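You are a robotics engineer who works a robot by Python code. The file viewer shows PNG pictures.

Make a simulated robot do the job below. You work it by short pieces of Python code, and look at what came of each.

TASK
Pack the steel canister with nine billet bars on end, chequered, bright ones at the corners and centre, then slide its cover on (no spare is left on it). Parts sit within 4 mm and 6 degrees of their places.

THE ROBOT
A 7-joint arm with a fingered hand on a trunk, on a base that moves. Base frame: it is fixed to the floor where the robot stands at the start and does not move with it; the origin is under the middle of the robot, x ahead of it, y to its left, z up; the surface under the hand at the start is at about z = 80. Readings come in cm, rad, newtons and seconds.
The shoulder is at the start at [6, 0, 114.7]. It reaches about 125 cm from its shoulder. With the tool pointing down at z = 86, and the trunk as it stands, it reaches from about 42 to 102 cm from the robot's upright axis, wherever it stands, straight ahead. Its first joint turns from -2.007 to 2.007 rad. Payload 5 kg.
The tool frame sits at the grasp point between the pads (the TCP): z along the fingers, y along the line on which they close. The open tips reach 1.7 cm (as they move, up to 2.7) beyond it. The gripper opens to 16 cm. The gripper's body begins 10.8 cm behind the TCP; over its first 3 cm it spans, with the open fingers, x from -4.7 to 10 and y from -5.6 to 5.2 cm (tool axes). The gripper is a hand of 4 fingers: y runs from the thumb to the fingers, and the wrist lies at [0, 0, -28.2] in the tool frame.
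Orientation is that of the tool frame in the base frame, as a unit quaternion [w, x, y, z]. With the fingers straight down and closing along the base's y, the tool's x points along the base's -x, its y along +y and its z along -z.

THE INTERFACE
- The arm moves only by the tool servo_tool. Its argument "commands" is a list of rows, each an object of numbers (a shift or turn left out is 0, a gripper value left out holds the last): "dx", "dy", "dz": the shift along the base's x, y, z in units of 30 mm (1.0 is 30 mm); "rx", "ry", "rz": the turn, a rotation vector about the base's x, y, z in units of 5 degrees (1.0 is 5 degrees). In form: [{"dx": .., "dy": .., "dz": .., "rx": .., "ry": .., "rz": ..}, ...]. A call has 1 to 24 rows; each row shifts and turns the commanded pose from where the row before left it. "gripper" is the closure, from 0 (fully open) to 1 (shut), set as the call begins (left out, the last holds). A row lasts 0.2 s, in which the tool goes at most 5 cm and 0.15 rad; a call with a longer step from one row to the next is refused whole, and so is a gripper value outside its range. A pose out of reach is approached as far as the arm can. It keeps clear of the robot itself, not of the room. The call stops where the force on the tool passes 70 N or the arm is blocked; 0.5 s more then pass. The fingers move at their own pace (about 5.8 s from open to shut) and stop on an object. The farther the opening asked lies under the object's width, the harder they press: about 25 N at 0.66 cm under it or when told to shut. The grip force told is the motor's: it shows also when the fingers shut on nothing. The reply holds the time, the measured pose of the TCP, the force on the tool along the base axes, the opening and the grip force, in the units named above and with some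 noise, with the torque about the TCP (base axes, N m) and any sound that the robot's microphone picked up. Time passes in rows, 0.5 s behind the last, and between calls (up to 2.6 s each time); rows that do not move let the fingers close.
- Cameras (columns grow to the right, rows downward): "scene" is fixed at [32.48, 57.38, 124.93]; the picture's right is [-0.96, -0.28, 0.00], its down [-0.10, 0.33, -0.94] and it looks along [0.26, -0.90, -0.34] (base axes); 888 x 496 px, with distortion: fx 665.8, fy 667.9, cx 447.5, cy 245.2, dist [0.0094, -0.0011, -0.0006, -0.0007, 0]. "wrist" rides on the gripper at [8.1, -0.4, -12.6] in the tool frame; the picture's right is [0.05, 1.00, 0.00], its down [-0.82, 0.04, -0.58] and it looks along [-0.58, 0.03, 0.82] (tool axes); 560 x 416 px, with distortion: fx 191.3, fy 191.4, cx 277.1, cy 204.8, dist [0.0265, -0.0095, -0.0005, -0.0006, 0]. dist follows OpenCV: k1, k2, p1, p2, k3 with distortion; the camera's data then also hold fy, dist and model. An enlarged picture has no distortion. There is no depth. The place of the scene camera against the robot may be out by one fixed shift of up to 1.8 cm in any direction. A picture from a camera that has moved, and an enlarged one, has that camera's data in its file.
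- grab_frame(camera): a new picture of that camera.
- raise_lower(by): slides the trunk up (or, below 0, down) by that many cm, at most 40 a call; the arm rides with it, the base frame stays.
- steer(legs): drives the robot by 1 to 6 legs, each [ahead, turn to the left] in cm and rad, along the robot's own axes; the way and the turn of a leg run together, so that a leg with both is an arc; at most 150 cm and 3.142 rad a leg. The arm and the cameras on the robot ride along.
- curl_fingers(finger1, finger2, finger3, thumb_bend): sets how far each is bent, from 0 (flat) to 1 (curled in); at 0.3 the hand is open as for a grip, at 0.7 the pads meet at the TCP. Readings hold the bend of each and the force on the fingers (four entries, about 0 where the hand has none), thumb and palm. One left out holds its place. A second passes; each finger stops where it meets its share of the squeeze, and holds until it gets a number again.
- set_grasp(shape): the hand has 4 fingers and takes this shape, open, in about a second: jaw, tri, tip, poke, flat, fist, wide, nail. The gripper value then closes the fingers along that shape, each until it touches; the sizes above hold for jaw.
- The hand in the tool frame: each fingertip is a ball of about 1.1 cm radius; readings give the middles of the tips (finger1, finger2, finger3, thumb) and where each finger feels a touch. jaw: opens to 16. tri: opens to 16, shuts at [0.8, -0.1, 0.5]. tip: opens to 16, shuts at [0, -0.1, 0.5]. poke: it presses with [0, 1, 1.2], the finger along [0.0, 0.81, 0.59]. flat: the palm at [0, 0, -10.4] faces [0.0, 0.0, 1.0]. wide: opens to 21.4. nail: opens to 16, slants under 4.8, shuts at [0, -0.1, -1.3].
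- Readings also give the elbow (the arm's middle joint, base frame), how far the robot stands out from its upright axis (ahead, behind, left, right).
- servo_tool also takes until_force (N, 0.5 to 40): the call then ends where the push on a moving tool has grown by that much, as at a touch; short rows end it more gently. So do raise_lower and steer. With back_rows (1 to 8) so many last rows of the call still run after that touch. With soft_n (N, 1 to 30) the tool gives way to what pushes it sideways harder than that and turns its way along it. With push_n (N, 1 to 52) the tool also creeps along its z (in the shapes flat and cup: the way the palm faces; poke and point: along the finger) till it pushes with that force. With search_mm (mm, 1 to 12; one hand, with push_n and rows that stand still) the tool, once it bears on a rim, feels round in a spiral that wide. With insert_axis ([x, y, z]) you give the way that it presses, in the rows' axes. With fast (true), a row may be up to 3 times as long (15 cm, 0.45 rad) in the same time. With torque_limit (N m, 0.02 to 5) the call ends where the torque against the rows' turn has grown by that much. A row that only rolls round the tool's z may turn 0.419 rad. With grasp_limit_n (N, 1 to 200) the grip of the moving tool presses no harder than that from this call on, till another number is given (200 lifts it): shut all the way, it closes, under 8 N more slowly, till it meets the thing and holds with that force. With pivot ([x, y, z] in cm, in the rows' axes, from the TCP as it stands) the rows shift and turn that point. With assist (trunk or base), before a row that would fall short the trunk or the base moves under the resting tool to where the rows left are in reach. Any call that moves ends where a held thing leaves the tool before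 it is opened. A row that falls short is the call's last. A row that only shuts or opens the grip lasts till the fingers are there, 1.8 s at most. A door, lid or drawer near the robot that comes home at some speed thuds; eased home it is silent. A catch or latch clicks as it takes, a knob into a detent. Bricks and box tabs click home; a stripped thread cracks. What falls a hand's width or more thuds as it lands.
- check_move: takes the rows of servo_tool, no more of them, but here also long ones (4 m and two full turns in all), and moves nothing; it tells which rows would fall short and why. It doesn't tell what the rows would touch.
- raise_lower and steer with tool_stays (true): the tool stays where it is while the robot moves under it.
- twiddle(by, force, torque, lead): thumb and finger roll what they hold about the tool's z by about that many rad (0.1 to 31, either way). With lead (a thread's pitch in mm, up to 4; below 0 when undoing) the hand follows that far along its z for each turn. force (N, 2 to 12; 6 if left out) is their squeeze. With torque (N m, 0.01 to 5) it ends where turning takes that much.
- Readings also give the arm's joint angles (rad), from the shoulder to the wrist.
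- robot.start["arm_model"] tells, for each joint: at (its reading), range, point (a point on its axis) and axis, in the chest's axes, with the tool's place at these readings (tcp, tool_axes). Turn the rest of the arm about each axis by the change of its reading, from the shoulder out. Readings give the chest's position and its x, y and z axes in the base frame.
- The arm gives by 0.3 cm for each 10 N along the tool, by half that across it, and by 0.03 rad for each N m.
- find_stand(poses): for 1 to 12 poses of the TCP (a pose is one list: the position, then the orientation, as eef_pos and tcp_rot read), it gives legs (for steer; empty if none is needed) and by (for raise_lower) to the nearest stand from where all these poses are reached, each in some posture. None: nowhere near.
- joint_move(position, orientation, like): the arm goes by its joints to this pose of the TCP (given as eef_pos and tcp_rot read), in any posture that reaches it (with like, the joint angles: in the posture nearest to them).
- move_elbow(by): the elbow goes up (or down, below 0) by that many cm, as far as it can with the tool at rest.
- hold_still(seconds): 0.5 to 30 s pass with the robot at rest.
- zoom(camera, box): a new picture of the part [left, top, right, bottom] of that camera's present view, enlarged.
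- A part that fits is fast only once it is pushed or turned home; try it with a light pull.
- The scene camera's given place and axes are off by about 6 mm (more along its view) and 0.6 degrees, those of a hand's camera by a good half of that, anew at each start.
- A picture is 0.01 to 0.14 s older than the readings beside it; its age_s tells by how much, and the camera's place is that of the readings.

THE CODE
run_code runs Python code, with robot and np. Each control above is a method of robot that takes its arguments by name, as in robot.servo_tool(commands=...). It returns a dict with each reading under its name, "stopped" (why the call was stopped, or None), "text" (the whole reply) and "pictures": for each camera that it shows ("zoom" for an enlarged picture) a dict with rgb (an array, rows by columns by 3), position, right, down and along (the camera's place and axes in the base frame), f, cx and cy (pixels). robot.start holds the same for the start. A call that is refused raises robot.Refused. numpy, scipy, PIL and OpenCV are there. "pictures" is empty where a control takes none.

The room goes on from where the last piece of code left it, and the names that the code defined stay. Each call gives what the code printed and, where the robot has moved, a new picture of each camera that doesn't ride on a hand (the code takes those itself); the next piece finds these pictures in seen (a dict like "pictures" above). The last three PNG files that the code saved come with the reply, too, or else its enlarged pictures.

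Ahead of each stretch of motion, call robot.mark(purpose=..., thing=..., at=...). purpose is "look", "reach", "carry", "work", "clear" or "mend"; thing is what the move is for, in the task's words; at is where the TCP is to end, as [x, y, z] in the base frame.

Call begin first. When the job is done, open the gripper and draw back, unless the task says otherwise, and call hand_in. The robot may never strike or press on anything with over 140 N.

Request:
begin()

```text
The code runs in /workdir/runs/start0.
time: 0.0
eef_pos: [63.9, -5.97, 112.91]
tcp_rot: [-0.001, 0.0, 1.0, 0.001]
wrist_force: [-0.9, 0.0, 0.0]
wrist_torque: [0.0, 0.0, 0.04]
width: 16.0
grasp_force: 0.1
shape: jaw
bend: [0.3, 0.3, 0.3, 0.3]
finger forces: [0.0, 0.0, 0.1, 0.0, 0.0, 0.2]
fingertips: [[2.98, 9.04, 0.76], [0.0, 9.04, 0.65], [-2.98, 9.04, 0.67], [0.02, -9.29, 0.4]]
joint angles: [0.45, 0.274, 0.412, 1.874, -0.126, 1.018, -1.557]
elbow: [22.0, -5.68, 161.8]
trunk travel left (down, up): [-50.2, 48.8]
robot x, y, heading: [0.15, 0.21, -0.001]
stands out: [69.0, 31.0, 35.0, 35.0]
chest position: [0.09, 0.08, 114.58]
chest axes: [[1.0, 0.0, -0.0001], [0.0, 1.0, 0.0], [0.0001, 0.0, 1.0]]
at 0 s; pictures: scene
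```

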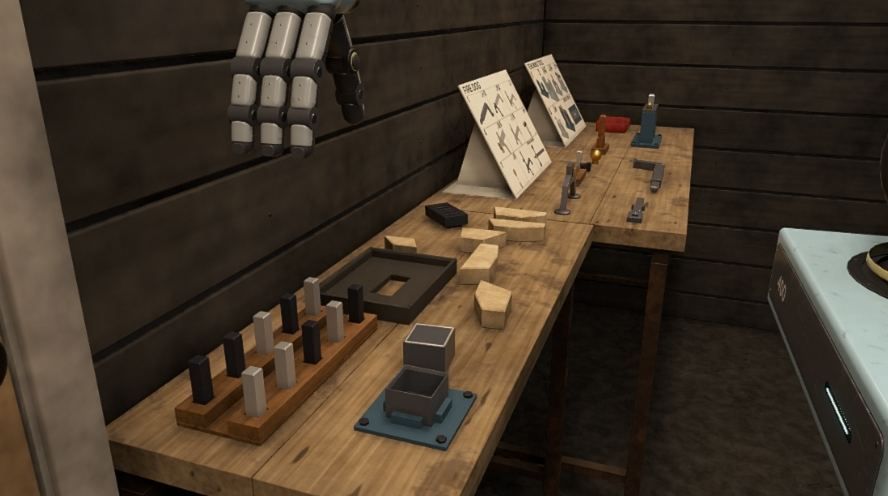

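```python
from PIL import Image
import cv2, json
print({k:(v if k not in('pictures',) else list(v)) for k,v in robot.start.items()})
def save(p,name): Image.fromarray(p['rgb']).save(name)
z1=robot.zoom(camera='scene',box=[340,305,500,455])['pictures']['zoom']; save(z1,'z1.png')
z2=robot.zoom(camera='scene',box=[165,265,390,455])['pictures']['zoom']; save(z2,'z2.png')
w0=robot.grab_frame(camera='wrist')['pictures']['wrist']; save(w0,'w0.png')
for p in (z1,z2,w0): print({k:v for k,v in p.items() if k!='rgb'},p['rgb'].shape)
```

```text
{'stopped': None, 'text': 'time: 0.0\neef_pos: [63.9, -5.97, 112.91]\ntcp_rot: [-0.001, 0.0, 1.0, 0.001]\nwrist_force: [-0.9, 0.0, 0.0]\nwrist_torque: [0.0, 0.0, 0.04]\nwidth: 16.0\ngrasp_force: 0.1\nshape: jaw\nbend: [0.3, 0.3, 0.3, 0.3]\nfinger forces: [0.0, 0.0, 0.1, 0.0, 0.0, 0.2]\nfingertips: [[2.98, 9.04, 0.76], [0.0, 9.04, 0.65], [-2.98, 9.04, 0.67], [0.02, -9.29, 0.4]]\njoint angles: [0.45, 0.274, 0.412, 1.874, -0.126, 1.018, -1.557]\nelbow: [22.0, -5.68, 161.8]\ntrunk travel left (down, up): [-50.2, 48.8]\nrobot x, y, heading: [0.15, 0.21, -0.001]\nstands out: [69.0, 31.0, 35.0, 35.0]\nchest position: [0.09, 0.08, 114.58]\nchest axes: [[1.0, 0.0, -0.0001], [0.0, 1.0, 0.0], [0.0001, 0.0, 1.0]]', 'time': 0.0, 'eef_pos': [63.9, -5.97, 112.91], 'tcp_rot': [-0.001, 0.0, 1.0, 0.001], 'wrist_force': [-0.9, 0.0, 0.0], 'wrist_torque': [0.0, 0.0, 0.04], 'width': 16.0, 'grasp_force': 0.1, 'shape': 'jaw', 'bend': [0.3, 0.3, 0.3, 0.3], 'finger forces': [0.0, 0.0, 0.1, 0.0, 0.0, 0.2], 'fingertips': [[2.98, 9.04, 0.76], [0.0, 9.04, 0.65], [-2.98, 9.04, 0.67], [0.02, -9.29, 0.4]], 'joint angles': [0.45, 0.274, 0.412, 1.874, -0.126, 1.018, -1.557], 'elbow': [22.0, -5.68, 161.8], 'trunk travel left (down, up)': [-50.2, 48.8], 'robot x, y, heading':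 [0.15, 0.21, -0.001], 'stands out': [69.0, 31.0, 35.0, 35.0], 'chest position': [0.09, 0.08, 114.58], 'chest axes': [[1.0, 0.0, -0.0001], [0.0, 1.0, 0.0], [0.0001, 0.0, 1.0]], 'pictures': ['scene', 'wrist'], 'arm_model': {'at': [0.45099, 0.27384, 0.4119, 1.87501, -0.12654, 1.01805, -1.55718], 'range': [[-1.95477, 1.95477], [-0.31416, 2.70526], [-2.56563, 2.56563], [0.03491, 2.56563], [-2.86234, 2.86234], [-2.00713, 2.00713], [-3.00197, 3.00197]], 'point': [[5.99, 0.0, -9.99], [5.99, 0.0, 0.01], [9.64, -1.77, 14.43], [22.33, -5.99, 47.0], [37.13, -6.33, 42.9], [63.8, -5.95, 26.46], [63.8, -5.94, 19.46]], 'axis': [[0.0001, 0.0, -1.0], [0.4359, 0.9, 0.0001], [0.2434, -0.1179, 0.9627], [0.0526, 0.9927, 0.1083], [0.8511, 0.0122, -0.5249], [-0.0137, 0.9999, 0.001], [0.0001, 0.001, -1.0]], 'slides': [False, False, False, False, False, False, False], 'tcp': [63.8, -5.92, -1.71], 'tool_axes': [[-1.0, -0.0001, -0.0001], [-0.0001, 1.0, 0.001], [0.0001, 0.001, -1.0]]}}
{'position': array([ 32.48,  57.38, 124.93]), 'right': array([-0.9603, -0.279 ,  0.    ]), 'down': array([-0.0957,  0.3295, -0.9393]), 'along': array([ 0.2621, -0.902 , -0.3431]), 'f': 2220.2, 'cx': 535.5, 'cy': -198.9, 'age_s': 0.063} (498, 888, 3)
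{'position': array([ 32.48,  57.38, 124.93]), 'right': array([-0.9603, -0.279 ,  0.    ]), 'down': array([-0.0957,  0.3295, -0.9393]), 'along': array([ 0.2621, -0.902 , -0.3431]), 'f': 1752.2, 'cx': 890.2, 'cy': -52.0, 'age_s': 0.063} (498, 888, 3)
{'position': array([ 55.79,  -6.38, 125.45]), 'right': array([-0.052 ,  0.9987, -0.    ]), 'down': array([0.8153, 0.0425, 0.5775]), 'along': array([ 0.5768,  0.0299, -0.8164]), 'f': 191.3, 'cx': 277.1, 'cy': 204.8, 'fy': 191.4, 'dist': array([ 0.0265, -0.0095, -0.0005, -0.0006,  0.    ]), 'model': 'radial', 'age_s': 0.026} (416, 560, 3)
at 0 s; pictures: z1.png, z2.png, w0.png
```

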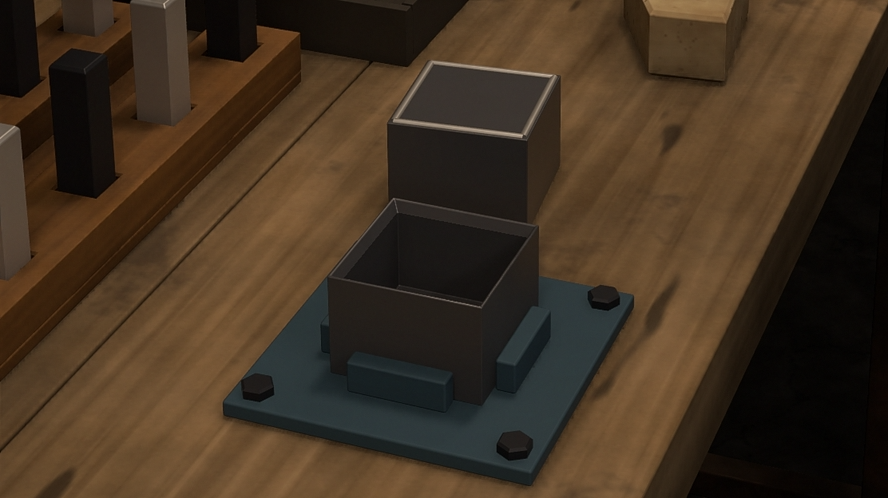

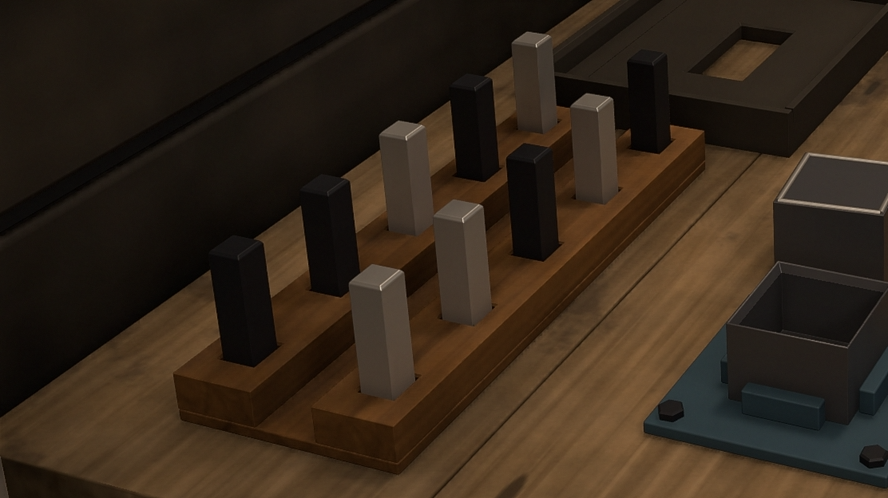

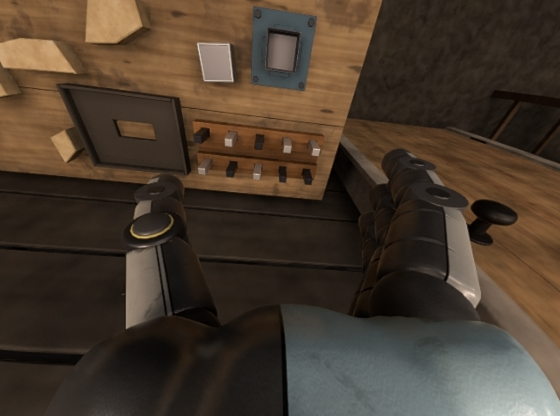

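```python
wz1=robot.zoom(camera='wrist',box=[190,0,330,104])['pictures']['zoom']; save(wz1,'wz1.png')
wz2=robot.zoom(camera='wrist',box=[185,100,335,205])['pictures']['zoom']; save(wz2,'wz2.png')
z3=robot.zoom(camera='scene',box=[375,315,465,435])['pictures']['zoom']; save(z3,'z3.png')
for p in (wz1,wz2,z3): print({k:v for k,v in p.items() if k!='rgb'},p['rgb'].shape)
```

```text
{'position': array([ 55.79,  -6.38, 125.45]), 'right': array([-0.052 ,  0.9987, -0.    ]), 'down': array([0.8153, 0.0425, 0.5775]), 'along': array([ 0.5768,  0.0299, -0.8164]), 'f': 772.8, 'cx': 347.7, 'cy': 813.5, 'age_s': 0.026} (414, 560, 3)
{'position': array([ 55.79,  -6.38, 125.45]), 'right': array([-0.052 ,  0.9987, -0.    ]), 'down': array([0.8153, 0.0425, 0.5775]), 'along': array([ 0.5768,  0.0299, -0.8164]), 'f': 717.1, 'cx': 343.1, 'cy': 401.0, 'age_s': 0.026} (414, 560, 3)
{'position': array([ 32.48,  57.38, 124.93]), 'right': array([-0.9603, -0.279 ,  0.    ]), 'down': array([-0.0957,  0.3295, -0.9393]), 'along': array([ 0.2621, -0.902 , -0.3431]), 'f': 2773.2, 'cx': 558.3, 'cy': -289.8, 'age_s': 0.063} (498, 888, 3)
at 0 s; pictures: wz1.png, wz2.png, z3.png
```

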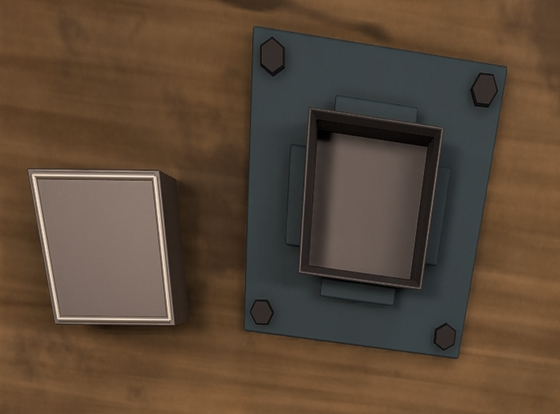

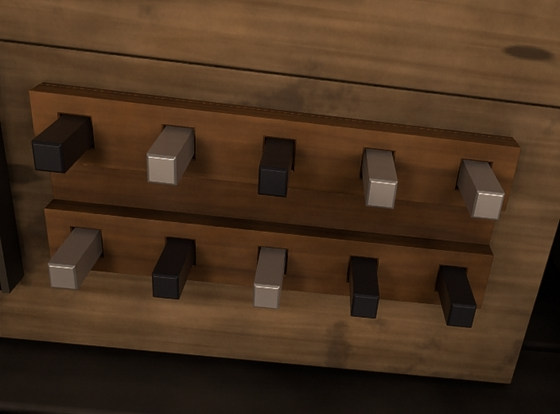

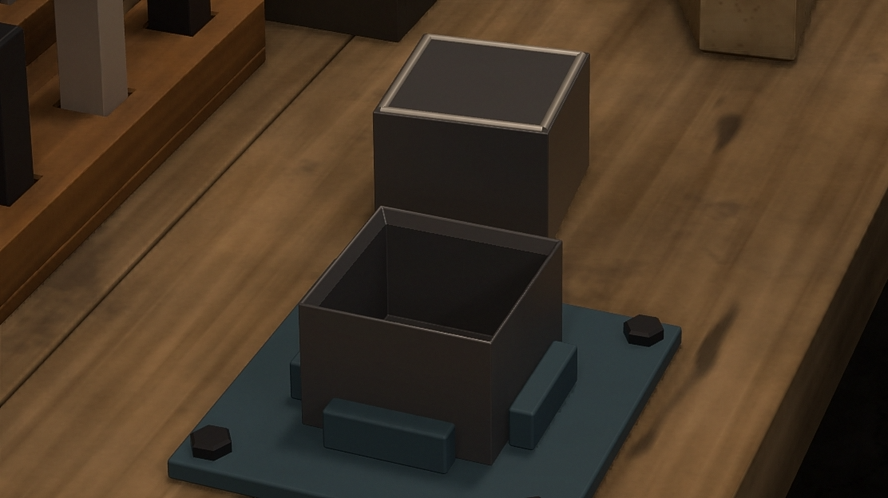

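```python
def ray(p,u,v):
    if 'dist' in p:
        K=np.array([[p['f'],0,p['cx']],[0,p['fy'],p['cy']],[0,0,1]])
        x,y=cv2.undistortPoints(np.array([[[u,v]]],float),K,np.array(p['dist']))[0,0]
    else: x=(u-p['cx'])/p['f']; y=(v-p['cy'])/p['f']
    d=np.array(p['along'])+x*np.array(p['right'])+y*np.array(p['down'])
    return np.array(p['position'],float),d/np.linalg.norm(d)
def onz(p,u,v,z):
    o,d=ray(p,u,v); return o+d*(z-o[2])/d[2]
def tri(*obs):
    A=np.zeros((3,3));b=np.zeros(3);R=[ray(*o) for o in obs]
    for o,d in R:
        M=np.eye(3)-np.outer(d,d);A+=M;b+=M@o
    X=np.linalg.solve(A,b)
    return X,[round(float(np.linalg.norm(np.cross(X-o,d))),2) for o,d in R]
def proj(p,X):
    X=np.atleast_2d(X)-np.array(p['position'])
    c=np.stack([X@np.array(p['right']),X@np.array(p['down']),X@np.array(p['along'])],1)
    if 'dist' in p:
        K=np.array([[p['f'],0,p['cx']],[0,p['fy'],p['cy']],[0,0,1]])
        return cv2.projectPoints(c,np.zeros(3),np.zeros(3),K,np.array(p['dist']))[0][:,0]
    return np.stack([p['cx']+p['f']*c[:,0]/c[:,2],p['cy']+p['f']*c[:,1]/c[:,2]],1)
np.set_printoptions(precision=2,suppress=True,linewidth=160)
# canister rim: (-x,-y),(-x,+y),(+x,+y),(+x,-y)
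can_w=[(309,108),(442,128),(423,288),(299,272)]; can_s=[(562,240),(492,343),(299,304),(382,206)]
cov_w=[(28,169),(160,171),(174,324),(54,323)]; cov_s=[(590,53),(548,133),(373,112),(426,34)]
for n,(W,S) in dict(can=(can_w,can_s),cov=(cov_w,cov_s)).items():
    P=[]
    for w,s in zip(W,S):
        X,e=tri((wz1,*w),(z3,*s));P.append(X);print(n,X,e)
    P=np.array(P);print(P.mean(0),[np.linalg.norm(P[i]-P[i-1]).round(2) for i in range(4)])
for w,s in zip([(253,26),(507,66),(459,357),(245,329)],[(634,294),(531,474),(223,404),None]):
    if s: print('plate',tri((wz1,*w),(z1,*s)))
bw=[(47,158),(162,169),(273,182),(382,193),(487,205),(63,277),(166,286),(267,296),(366,306),(461,315)]
bs=[(648,56),(592,100),(530,150),(459,207),(378,274),(532,37),(472,80),(403,128),(326,182),(236,244)]
for w,s in zip(bw,bs): print('bar',tri((wz2,*w),(z2,*s)))
print('rack',tri((wz2,30,91),(z2,705,130)),tri((wz2,519,148),(z2,394,428)),tri((wz2,514,138),(z2,400,474)))
```

```text
can [51.05 -8.07 84.3 ] [0.33, 0.33]
can [51.39 -2.71 84.2 ] [0.36, 0.36]
can [56.79 -2.87 84.3 ] [0.44, 0.44]
can [56.45 -8.36 84.31] [0.38, 0.38]
[53.92 -5.5  84.28] [np.float64(5.4), np.float64(5.37), np.float64(5.41), np.float64(5.5)]
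cov [ 53.48 -19.58  84.16] [0.3, 0.3]
cov [ 53.27 -14.16  84.14] [0.32, 0.32]
cov [ 58.71 -13.98  84.1 ] [0.42, 0.42]
cov [ 58.89 -19.4   84.13] [0.36, 0.36]
[ 56.09 -16.78  84.13] [np.float64(5.42), np.float64(5.42), np.float64(5.44), np.float64(5.43)]
plate (array([ 48.18, -10.61,  80.49]), [0.33, 0.33])
plate (array([48.85,  0.15, 80.26]), [0.4, 0.4])
plate (array([59.68, -0.4 , 80.31]), [0.5, 0.5])
bar (array([ 68.23, -21.1 ,  87.61]), [0.41, 0.41])
bar (array([ 68.57, -15.13,  87.64]), [0.5, 0.5])
bar (array([68.99, -9.29, 87.58]), [0.51, 0.51])
bar (array([69.37, -3.4 , 87.53]), [0.57, 0.57])
bar (array([69.82,  2.43, 87.35]), [0.6, 0.6])
bar (array([ 75.11, -21.42,  87.67]), [0.49, 0.49])
bar (array([ 75.46, -15.56,  87.59]), [0.54, 0.54])
bar (array([75.9 , -9.67, 87.52]), [0.58, 0.58])
bar (array([76.3 , -3.78, 87.47]), [0.6, 0.6])
bar (array([76.79,  2.05, 87.33]), [0.7, 0.7])
rack (array([ 66.11, -23.34,  82.54]), [0.39, 0.39]) (array([68.15,  4.96, 81.95]), [0.59, 0.59]) (array([68.1 ,  5.05, 79.81]), [0.55, 0.55])
at 0 s; pictures: none, as the robot has not moved
```

```python
def zm(cam,box,name=None):
    r=robot.zoom(camera=cam,box=[float(b) for b in box]); p=r['pictures']['zoom']; p['cam']=cam
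    p['rd']={k:v for k,v in r.items() if k not in('pictures','text')}
    if name: save(p,name)
    return p
s_can=zm('scene',[345,355,493,438],'a.png')
s_cov=zm('scene',[355,310,503,393],'b.png')
s_b1=zm('scene',[170,340,318,423],'c.png')
print(s_can['rd'],s_can['f'])
```

```text
{'stopped': None, '6.00 times; it has an f, cx and cy of its own': ''} 3995.2
at 0 s; pictures: a.png, b.png, c.png
```

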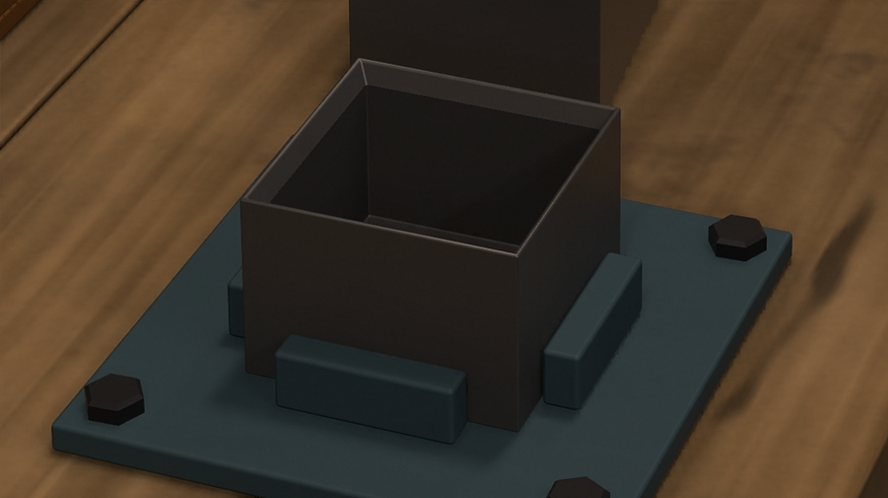

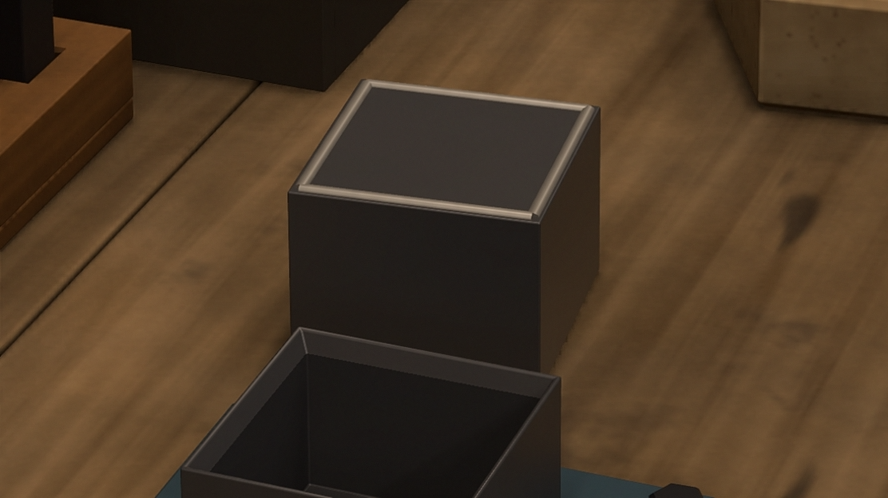

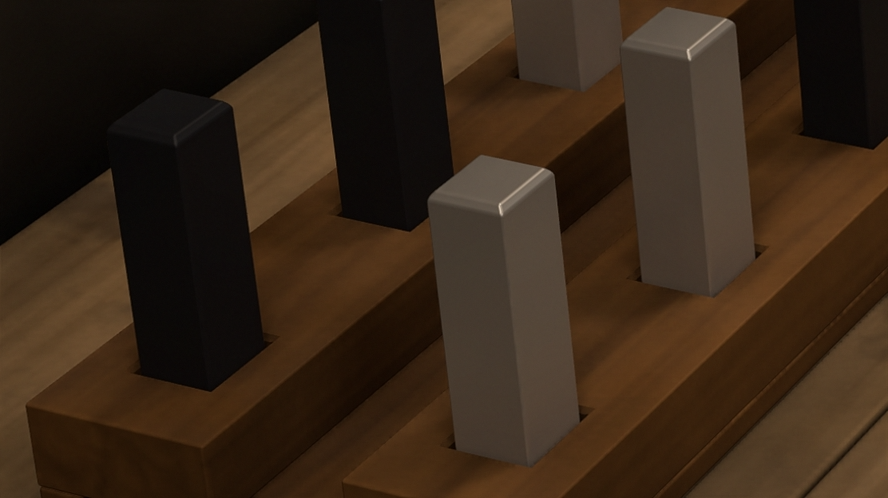

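```python
w_can=zm('wrist',[236,12,329,81]); w_cov=zm('wrist',[170,25,263,94]); w_b1=zm('wrist',[245,120,338,189]); w_b2=zm('wrist',[183,115,276,184])
def show(p,name,s=2,g=0.6,box=None,lines=None,pts=None):
    im=(255*(p['rgb']/255.)**g).astype(np.uint8)
    if box is None: box=[0,0,im.shape[1],im.shape[0]]
    im=cv2.resize(im[box[1]:box[3],box[0]:box[2]],None,fx=s,fy=s,interpolation=cv2.INTER_CUBIC)
    T=lambda q:tuple(int(round(v*16)) for v in ((np.array(q)-box[:2]+.5)*s-.5))
    for a,b in (lines or []):
        q=proj(p,np.array([a,b])); cv2.line(im,T(q[0]),T(q[1]),(0,255,0),1,cv2.LINE_AA,4)
    for q in (pts if pts is not None else []): cv2.circle(im,T(q),24,(255,0,0),-1,cv2.LINE_AA,4)
    if name: Image.fromarray(im).save(name)
    return im
show(w_can,'a.png');show(w_b1,'b.png');show(w_b2,'c.png')
```

```text
at 0 s; pictures: a.png, b.png, c.png
```

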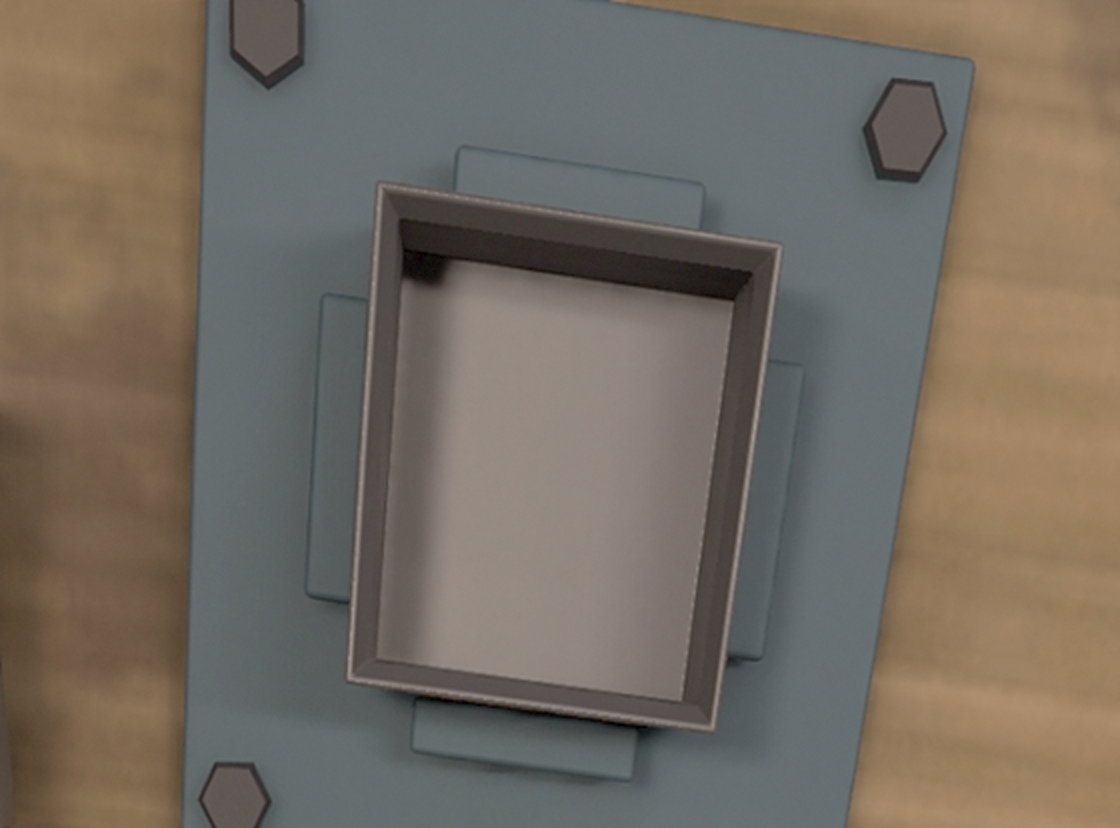

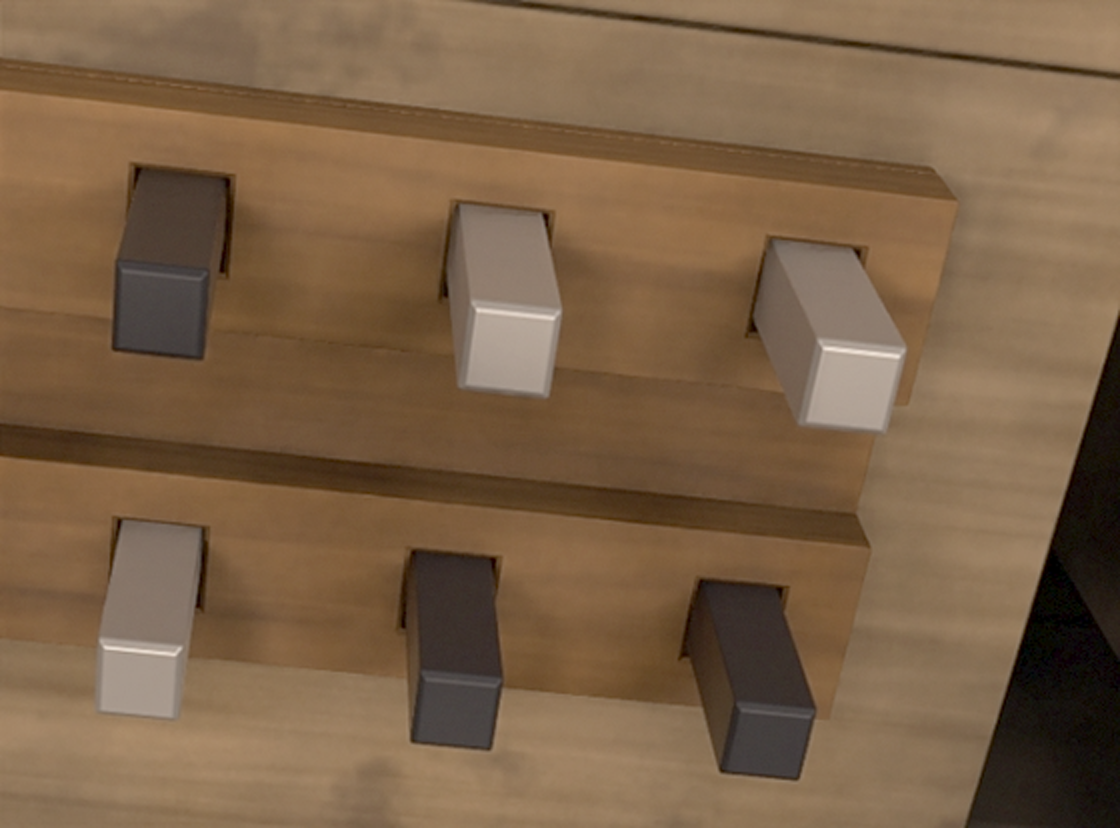

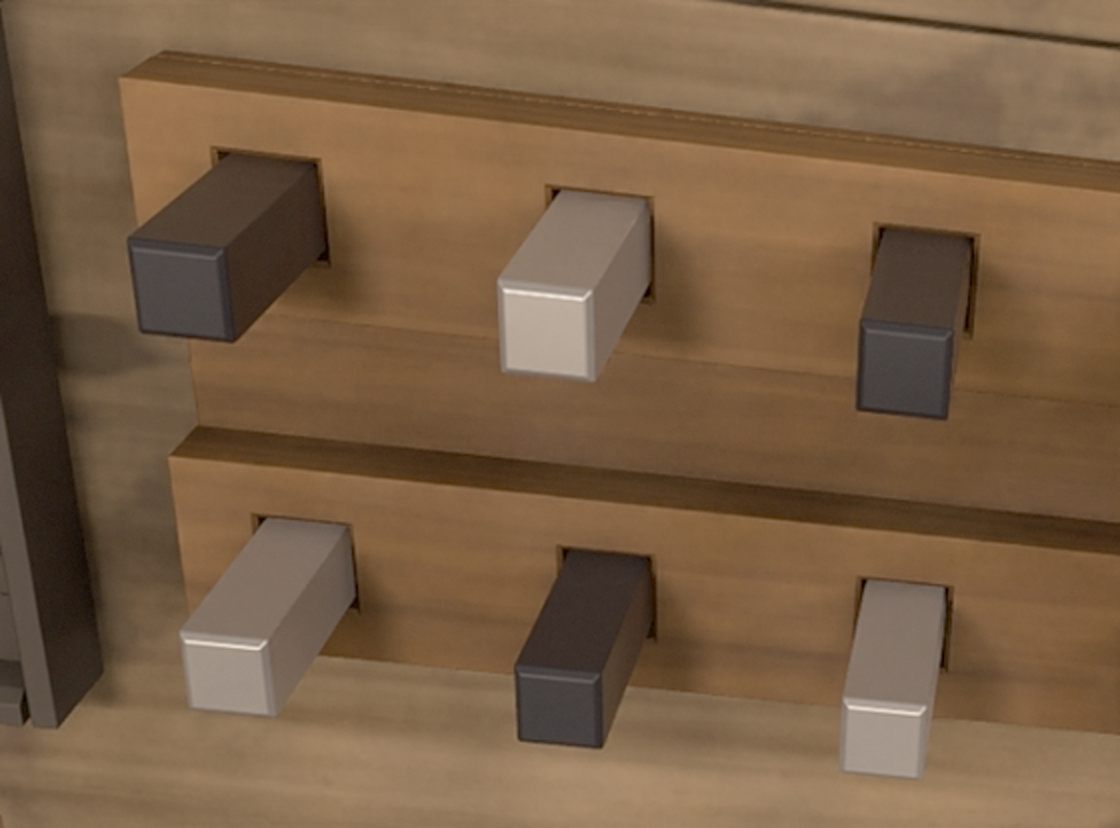

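```python
from scipy.optimize import least_squares
from scipy.spatial.transform import Rotation as Rot
from scipy.ndimage import map_coordinates, gaussian_filter
for p in (z1,z2,z3): p['cam']='scene'
for p in (wz1,wz2,w0): p['cam']='wrist'
M=dict(s0=0,s1=0,s2=0,s3=0,s4=0,s5=0,w0=0,w1=0,w2=0,w3=0,w4=0,w5=0,
 cx=53.9,cy=-5.5,ca=-0.05,ch=2.72,cz=84.2,ci=2.37,cc=0.5,cf=80.8,pz=80.5,ph=5.5,
 vx=56.1,vy=-16.8,va=0.035,vh=2.72,vz=84.1,tz=80.,
 rx=72.5,ry=-9.5,ra=-0.06,rp=6.,rq=7.,rz=82.3,rl=14.3,rw=5.4,bh=0.75,bz=87.5)
def corr(p,M):
    q=dict(p); k='s' if p['cam']=='scene' else 'w'
    R=np.array([p['right'],p['down'],p['along']]).T
    t=np.array([M[k+str(i)] for i in range(3)]); r=np.array([M[k+str(i)] for i in range(3,6)])
    q['position']=np.array(p['position'])+R@t
    R2=R@Rot.from_rotvec(r).as_matrix()
    q['right'],q['down'],q['along']=R2.T
    return q
def loc(x,y,a,u,v,z): return np.array([x+u*np.cos(a)-v*np.sin(a),y+u*np.sin(a)+v*np.cos(a),z])
C4=[(-1,-1),(-1,1),(1,1),(1,-1)]
def pt(M,n):
    k=n[0]
    if k=='rim': return loc(M['cx'],M['cy'],M['ca'],n[1]*M['ch'],n[2]*M['ch'],M['cz'])
    if k=='foot': return loc(M['cx'],M['cy'],M['ca'],n[1]*M['ch'],n[2]*M['ch'],M['pz'])
    if k=='in': return loc(M['cx'],M['cy'],M['ca'],n[1]*M['ci'],n[2]*M['ci'],M['cz']-M['cc'])
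    if k=='floor': return loc(M['cx'],M['cy'],M['ca'],n[1]*M['ci'],n[2]*M['ci'],M['cf'])
    if k=='cov': return loc(M['vx'],M['vy'],M['va'],n[1]*M['vh'],n[2]*M['vh'],M['vz'])
    if k=='covb': return loc(M['vx'],M['vy'],M['va'],n[1]*M['vh'],n[2]*M['vh'],M['tz'])
    if k=='rack': return loc(M['rx'],M['ry'],M['ra'],n[1]*M['rw'],n[2]*M['rl'],M['rz'])
    if k=='rackb': return loc(M['rx'],M['ry'],M['ra'],n[1]*M['rw'],n[2]*M['rl'],M['tz'])
    if k in('bar','barb'): # row, idx, su, sv
        return loc(M['rx'],M['ry'],M['ra'],(n[1]-.5)*M['rq']+n[3]*M['bh'],(n[2]-2)*M['rp']+n[4]*M['bh'],M['bz']-0.1 if k=='bar' else M['rz'])
OBS=[]
def add(p,n,uv,s=1,sig=1.): OBS.append((p,n,(np.array(uv,float)+.5)/s-.5,sig))
for c,uv in zip(C4,[(376,181),(783,243),(715,731),(346,682)]): add(w_can,('rim',*c),uv,2)
for c,uv in zip(C4,[(400,219),(750,272),(695,703),(373,658)]): add(w_can,('in',*c),uv,2,2)
add(w_can,('floor',-1,1),(734,301),2);add(w_can,('floor',-1,-1),(404,251),2,2)
for c,uv in zip(C4,[(621,109),(517,256),(240,200),(360,58)]): add(s_can,('rim',*c),uv)
add(s_can,('in',1,-1),(367,85));add(s_can,('floor',1,-1),(369,215));add(s_can,('foot',-1,1),(518,431));add(s_can,('foot',1,1),(245,372))
for c,uv in zip(C4,[(601,106),(540,222),(287,192),(362,79)]): add(s_cov,('cov',*c),uv)
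add(s_cov,('covb',-1,-1),(599,274),1,2)
for c,uv in zip(C4,cov_w): add(wz1,('cov',*c),uv)
add(w_b1,('rack',-1,1),(958,200),2);add(w_b1,('rackb',-1,1),(933,167),2);add(w_b2,('rack',-1,-1),(119,78),2);add(w_b2,('rackb',-1,-1),(164,51),2)
add(w_b1,('rack',1,1),(829,719),2,2)
add(s_b1,('rack',1,1),(26,405));add(z2,('rack',-1,-1),(705,130));add(z2,('rack',-1,1),(394,428));add(z2,('rackb',-1,1),(400,474))
for (r,i),uvs in {(0,2):[(116,261),(210,267),(204,359),(111,351)],(0,3):[(467,303),(562,309),(550,398),(457,389)],(0,4):[(816,341),(908,348),(886,433),(797,425)],(1,2):[(98,640),(187,646),(180,720),(95,713)],(1,3):[(417,671),(504,678),(493,750),(410,743)],(1,4):[(732,702),(816,708),(799,780),(719,772)]}.items():
    for c,uv in zip(C4,uvs): add(w_b1,('bar',r,i,*c),uv,2)
for (r,i),uvs in {(0,0):[(127,236),(226,245),(234,342),(138,333)],(0,1):[(497,281),(594,289),(595,382),(501,374)],(1,0):[(180,631),(270,639),(276,716),(189,709)],(1,1):[(514,667),(602,673),(602,748),(517,741)]}.items():
    for c,uv in zip(C4,uvs): add(w_b2,('bar',r,i,*c),uv,2)
for (r,i),uvs in {(0,4):[(555,174),(501,216),(427,201)],(0,3):[(736,24),(689,60),(619,47)],(1,4):[(234,107),(175,146),(107,132)]}.items():
    for c,uv in zip(C4,uvs): add(s_b1,('bar',r,i,*c),uv)
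for (r,i),uv in {(0,4):(529,465),(0,3):(711,296),(1,4):(209,390)}.items(): add(s_b1,('barb',r,i,-1,1),(uv[0],uv[1]-3),1,3)
for j,uv in enumerate(bs): add(z2,('bar',j//5,j%5,0,0),(uv[0],uv[1]+2),1,2)
PRI={**{f's{i}':(0,1.2) for i in range(3)},**{f's{i}':(0,0.01) for i in range(3,6)},**{f'w{i}':(0,0.3) for i in range(3)},**{f'w{i}':(0,0.005) for i in range(3,6)}}
def fit(M,keys=None,extra={}):
    keys=keys or list(M)
    def res(x):
        m={**M,**dict(zip(keys,x))}; cc={}; r=[]
        for p,n,uv,sig in OBS:
            if id(p) not in cc: cc[id(p)]=corr(p,m)
            r+=list((proj(cc[id(p)],pt(m,n))[0]-uv)/sig)
        r+=[(m[k]-a)/b for k,(a,b) in {**PRI,**extra}.items()]
        return np.array(r)
    s=least_squares(res,[M[k] for k in keys],loss='soft_l1')
    sd=np.sqrt(np.diag(np.linalg.pinv(s.jac.T@s.jac)))
    print('rms',np.sqrt(np.mean(s.fun**2)))
    print(', '.join(f'{k}={v:.3f}±{e:.3f}' for k,v,e in zip(keys,s.x,sd)))
    for i,o in enumerate(OBS):
        if np.abs(s.fun[2*i:2*i+2]).max()>2: print(o[1],o[0]['cam'],s.fun[2*i:2*i+2])
    return {**M,**dict(zip(keys,s.x))}
M=fit(M)
```

```text
rms 0.6883474142741575
s0=0.653±0.533, s1=1.005±0.584, s2=0.367±1.234, s3=0.001±0.002, s4=-0.001±0.006, s5=-0.004±0.003, w0=0.012±0.300, w1=0.059±0.303, w2=-0.024±0.297, w3=-0.001±0.003, w4=0.004±0.004, w5=0.006±0.005, cx=53.571±0.322, cy=-5.326±0.306, ca=-0.063±0.007, ch=2.767±0.056, cz=83.441±0.906, ci=2.451±0.051, cc=0.376±0.030, cf=80.093±0.970, pz=79.696±0.977, ph=7.428±0.000, vx=55.793±0.332, vy=-16.822±0.412, va=0.039±0.007, vh=2.762±0.057, vz=83.175±0.913, tz=79.062±0.991, rx=72.377±0.483, ry=-9.530±0.347, ra=-0.063±0.006, rp=6.008±0.121, rq=7.008±0.142, rz=81.387±0.946, rl=14.488±0.292, rw=5.507±0.112, bh=0.789±0.016, bz=86.585±0.849
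('covb', -1, -1) scene [ 0.11 -2.18]
('bar', 0, 3, -1, -1) wrist [ 1.49 -2.14]
at 0 s; pictures: none, as the robot has not moved
```

```python
w_wall=zm('wrist',[250,90,410,209]); s_wall=zm('scene',[0,300,350,496])
show(w_wall,'a.png',2,0.5); show(s_wall,'b.png',1,0.5)
s_h=zm('scene',[150,0,450,168]); show(s_h,'c.png',1,0.6)
W=corr(w0,M)
for uv in [(324,199),(200,190),(346,117)]: print(onz(W,*uv,M['tz']))
for z in (95,100,105): print('knob',onz(W,495,213,z),onz(W,480,238,z))
print('floor',onz(W,345,119,0),onz(W,420,122,0))
```

```text
[86.    9.15 79.06]
[ 84.59 -26.22  79.06]
[63.96  9.8  79.06]
knob [77.47 38.62 95.  ] [84.39 40.21 95.  ]
knob [ 73.92  31.25 100.  ] [ 79.71  32.57 100.  ]
knob [ 70.38  23.87 105.  ] [ 75.02  24.94 105.  ]
floor [78.93 37.01  0.  ] [78.71 83.26  0.  ]
at 0 s; pictures: a.png, b.png, c.png
```

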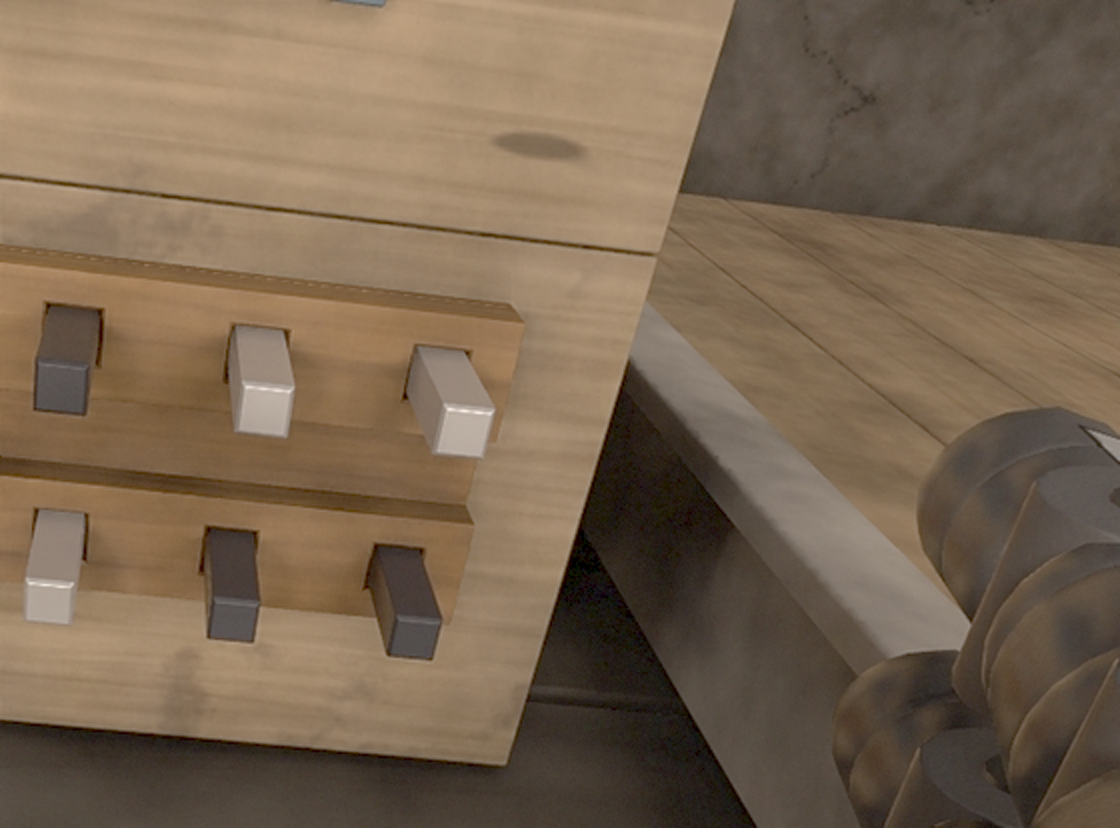

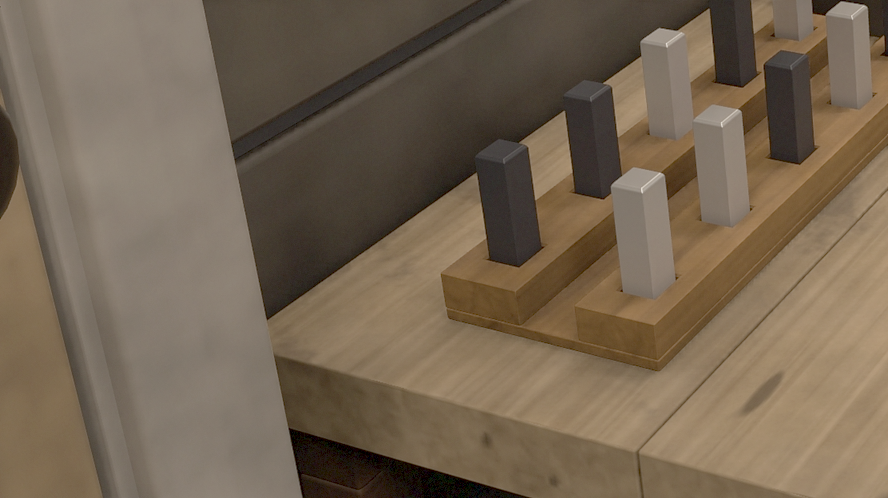

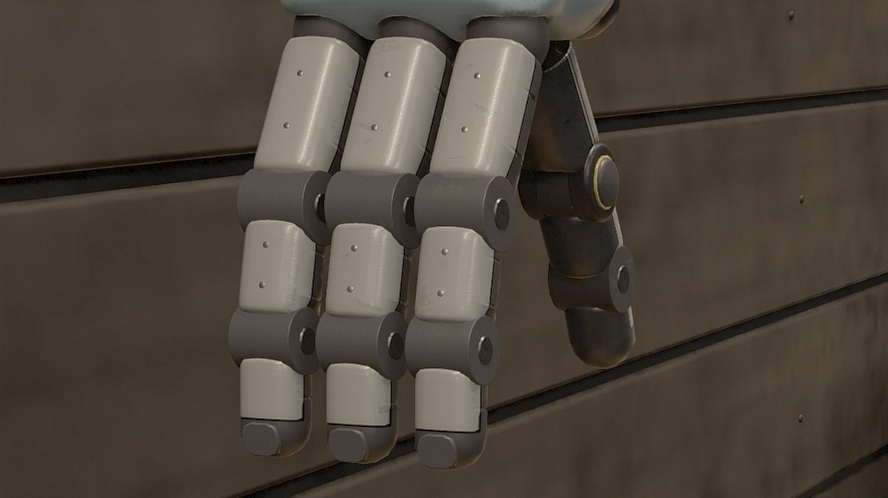

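```python
def q2R(q): return Rot.from_quat([q[1],q[2],q[3],q[0]])
Rdown=Rot.from_matrix(np.diag([-1.,1,-1]))
def Ryaw(a): return Rot.from_rotvec([0,0,a])*Rdown
S=dict(p=np.array(robot.start['eef_pos'],float),R=q2R(robot.start['tcp_rot']),r=robot.start)
LOG=[]
def rep(r,full=False):
    S['r']=r; LOG.append((S['p'].copy(),{k:v for k,v in r.items() if k!='pictures'}))
    if full: print(r['text']); return
    e=(q2R(r['tcp_rot'])*Rdown.inv()).as_rotvec()
    print('t',r['time'],'stop',r['stopped'],'cmd',S['p'],'pos',r['eef_pos'],'rot(mrad)',(e*1000).round(0),'F',r['wrist_force'],'w',r['width'],'g',r['grasp_force'],'ff',r['finger forces'],'tips',r['fingertips'][1],r['fingertips'][3])
    for l in r['text'].split('\n'):
        if l.split(':')[0] not in robot.start: print('   ',l)
def path(wps,R1=None,speed=14.,n=None,blend=1.5,nmin=3):
    P=[S['p']]+[np.array(w,float) for w in wps]
    pts=[P[0]]
    for i in range(1,len(P)-1):
        a,b,c=P[i-1],P[i],P[i+1]; d=min(blend,.5*np.linalg.norm(b-a),.5*np.linalg.norm(c-b))
        u=b+(a-b)/np.linalg.norm(a-b)*d; v=b+(c-b)/np.linalg.norm(c-b)*d
        pts+=[(1-t)**2*u+2*t*(1-t)*b+t*t*v for t in np.linspace(0,1,12)]
    pts=np.array(pts+[P[-1]]); L=np.r_[0,np.cumsum(np.linalg.norm(np.diff(pts,axis=0),axis=1)+1e-9)]
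    n=n or int(np.clip(np.ceil(L[-1]/speed/0.2*1.57),nmin,24))
    s=(1-np.cos(np.pi*np.arange(n+1)/n))/2
    Q=np.stack([np.interp(s*L[-1],L,pts[:,k]) for k in range(3)],1)
    rv=np.zeros(3) if R1 is None else (R1*S['R'].inv()).as_rotvec()
    rows=[]
    for i in range(n):
        d=(Q[i+1]-Q[i])/3; w=rv*(s[i+1]-s[i])/np.radians(5)
        rows.append(dict(zip(['dx','dy','dz','rx','ry','rz'],map(float,[*d,*w]))))
    return rows
def go(wps,R1=None,grip=None,speed=14.,n=None,blend=1.5,full=False,pre=0,post=0,**kw):
    rows=[{} for _ in range(pre)]+path(wps,R1,speed,n,blend)+[{} for _ in range(post)]
    rows=[r or {'dx':0.} for r in rows]
    if grip is not None: kw['gripper']=float(grip)
    r=robot.servo_tool(commands=rows,**kw)
    S['p']=np.array(wps[-1],float)
    if R1 is not None: S['R']=R1
    if r['stopped']: S['p']=np.array(r['eef_pos'],float)
    rep(r,full); return r
b=pt(M,('bar',0,3,0,0)); tgt=[b[0],b[1]+0.1,92.]
print(robot.check_move(commands=path([tgt],Ryaw(-0.063),n=20))['text'])
robot.mark(purpose='reach',thing='bright billet bar',at=[float(b[0]),float(b[1]),86.8])
rep(robot.set_grasp(shape='tip'),True)
r=go([tgt],Ryaw(-0.063),grip=0.8,n=22,full=True)
```

```text
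every row is in reach
fingertips at the last pose, as now bent (base frame): [[66.7, 6.0, 91.3], [69.7, 5.8, 91.3], [72.7, 5.6, 91.3], [68.6, -12.4, 91.6]]
time: 0.9
eef_pos: [63.9, -5.97, 112.91]
tcp_rot: [-0.001, 0.0, 1.0, 0.001]
wrist_force: [0.0, -0.3, -0.5]
wrist_torque: [0.01, -0.02, 0.0]
width: 16.0
grasp_force: 0.1
shape: tip
bend: [0.03, 0.3, 0.03, 0.25]
finger forces: [0.1, 0.0, 0.0, 0.1, 0.1, 0.0]
fingertips: [[2.99, 12.19, -1.21], [0.0, 9.04, 0.65], [-2.98, 12.19, -1.15], [0.04, -9.26, 0.44]]
joint angles: [0.45, 0.274, 0.412, 1.874, -0.126, 1.018, -1.557]
elbow: [22.0, -5.68, 161.8]
trunk travel left (down, up): [-50.2, 48.8]
robot x, y, heading: [0.15, 0.21, -0.001]
stands out: [69.0, 31.0, 35.0, 35.0]
chest position: [0.09, 0.08, 114.58]
chest axes: [[1.0, 0.0, -0.0001], [0.0, 1.0, 0.0], [0.0001, 0.0, 1.0]]
time: 5.8
eef_pos: [69.12, -3.17, 92.08]
tcp_rot: [0.002, 0.032, 0.999, -0.002]
wrist_force: [1.6, -0.2, 0.3]
wrist_torque: [0.02, -0.01, -0.01]
width: 3.31
grasp_force: 0.1
shape: tip
bend: [0.03, 0.62, 0.03, 0.62]
finger forces: [0.0, 0.1, 0.0, 0.1, 0.0, 0.0]
fingertips: [[3.05, 12.14, -1.21], [0.02, 2.63, 0.59], [-2.94, 12.14, -1.16], [-0.02, -2.9, 0.39]]
joint angles: [0.288, 0.609, 0.307, 1.888, -0.284, 0.682, -1.319]
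elbow: [37.12, -7.94, 153.28]
joints allow a turn about the tool's z of: [5.411, -2.269]
trunk travel left (down, up): [-50.2, 48.8]
robot x, y, heading: [0.15, 0.21, -0.001]
stands out: [75.3, 31.0, 35.0, 35.0]
chest position: [0.1, 0.08, 114.58]
chest axes: [[1.0, 0.0, -0.0002], [0.0, 1.0, 0.0], [0.0002, 0.0, 1.0]]
at 6 s; pictures: scene
```

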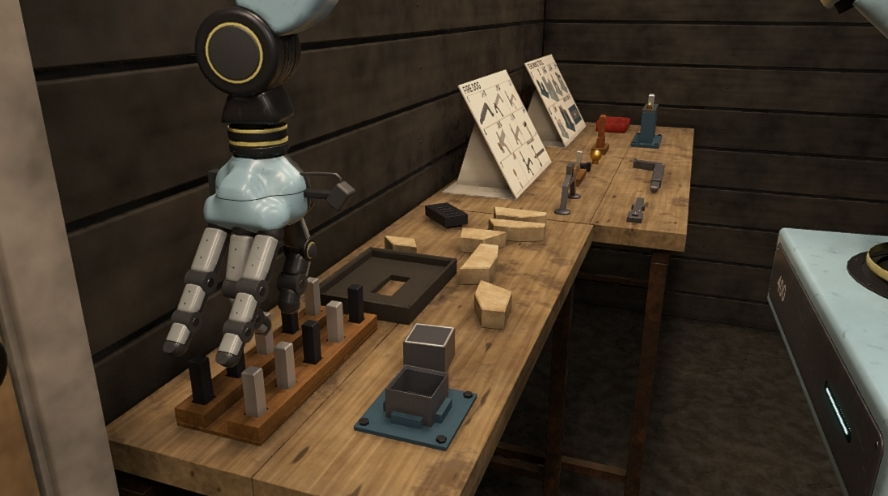

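```python
def gf(cam='wrist'):
    p=robot.grab_frame(camera=cam)['pictures'][cam]; p['cam']=cam; return p
def zat(cam,X,k=6,base=None):
    base=base or gf(cam); u,v=proj(corr(base,M),X)[0]; H,Wd=base['rgb'].shape[:2]
    w,h=Wd/k/2,H/k/2; u=np.clip(u,w,Wd-w); v=np.clip(v,h,H-h)
    return zm(cam,[u-w,v-h,u+w,v+h])
w1=gf(); print({k:v for k,v in w1.items() if k!='rgb'}); print([gf()['position'] for _ in range(4)], S['p'])
show(w1,'a.png',2,0.7)
w1a=zat('wrist',pt(M,('bar',0,3,0,0)),3); show(w1a,'b.png',2,0.6)
s1a=zat('scene',pt(M,('bar',0,3,0,0))+[0,0,3],5); show(s1a,'c.png',1.5,0.6)
```

```text
{'position': array([ 61.03,  -3.13, 104.68]), 'right': array([ 0.01,  1.  , -0.  ]), 'down': array([ 0.82, -0.01,  0.58]), 'along': array([ 0.58, -0.01, -0.82]), 'f': 191.3, 'cx': 277.1, 'cy': 204.8, 'fy': 191.4, 'dist': array([ 0.03, -0.01, -0.  , -0.  ,  0.  ]), 'model': 'radial', 'age_s': 0.022, 'cam': 'wrist'}
[array([ 61.03,  -3.13, 104.68]), array([ 61.03,  -3.13, 104.68]), array([ 61.03,  -3.13, 104.68]), array([ 61.03,  -3.13, 104.68])] [69.26 -3.21 92.  ]
at 6 s; pictures: a.png, b.png, c.png
```

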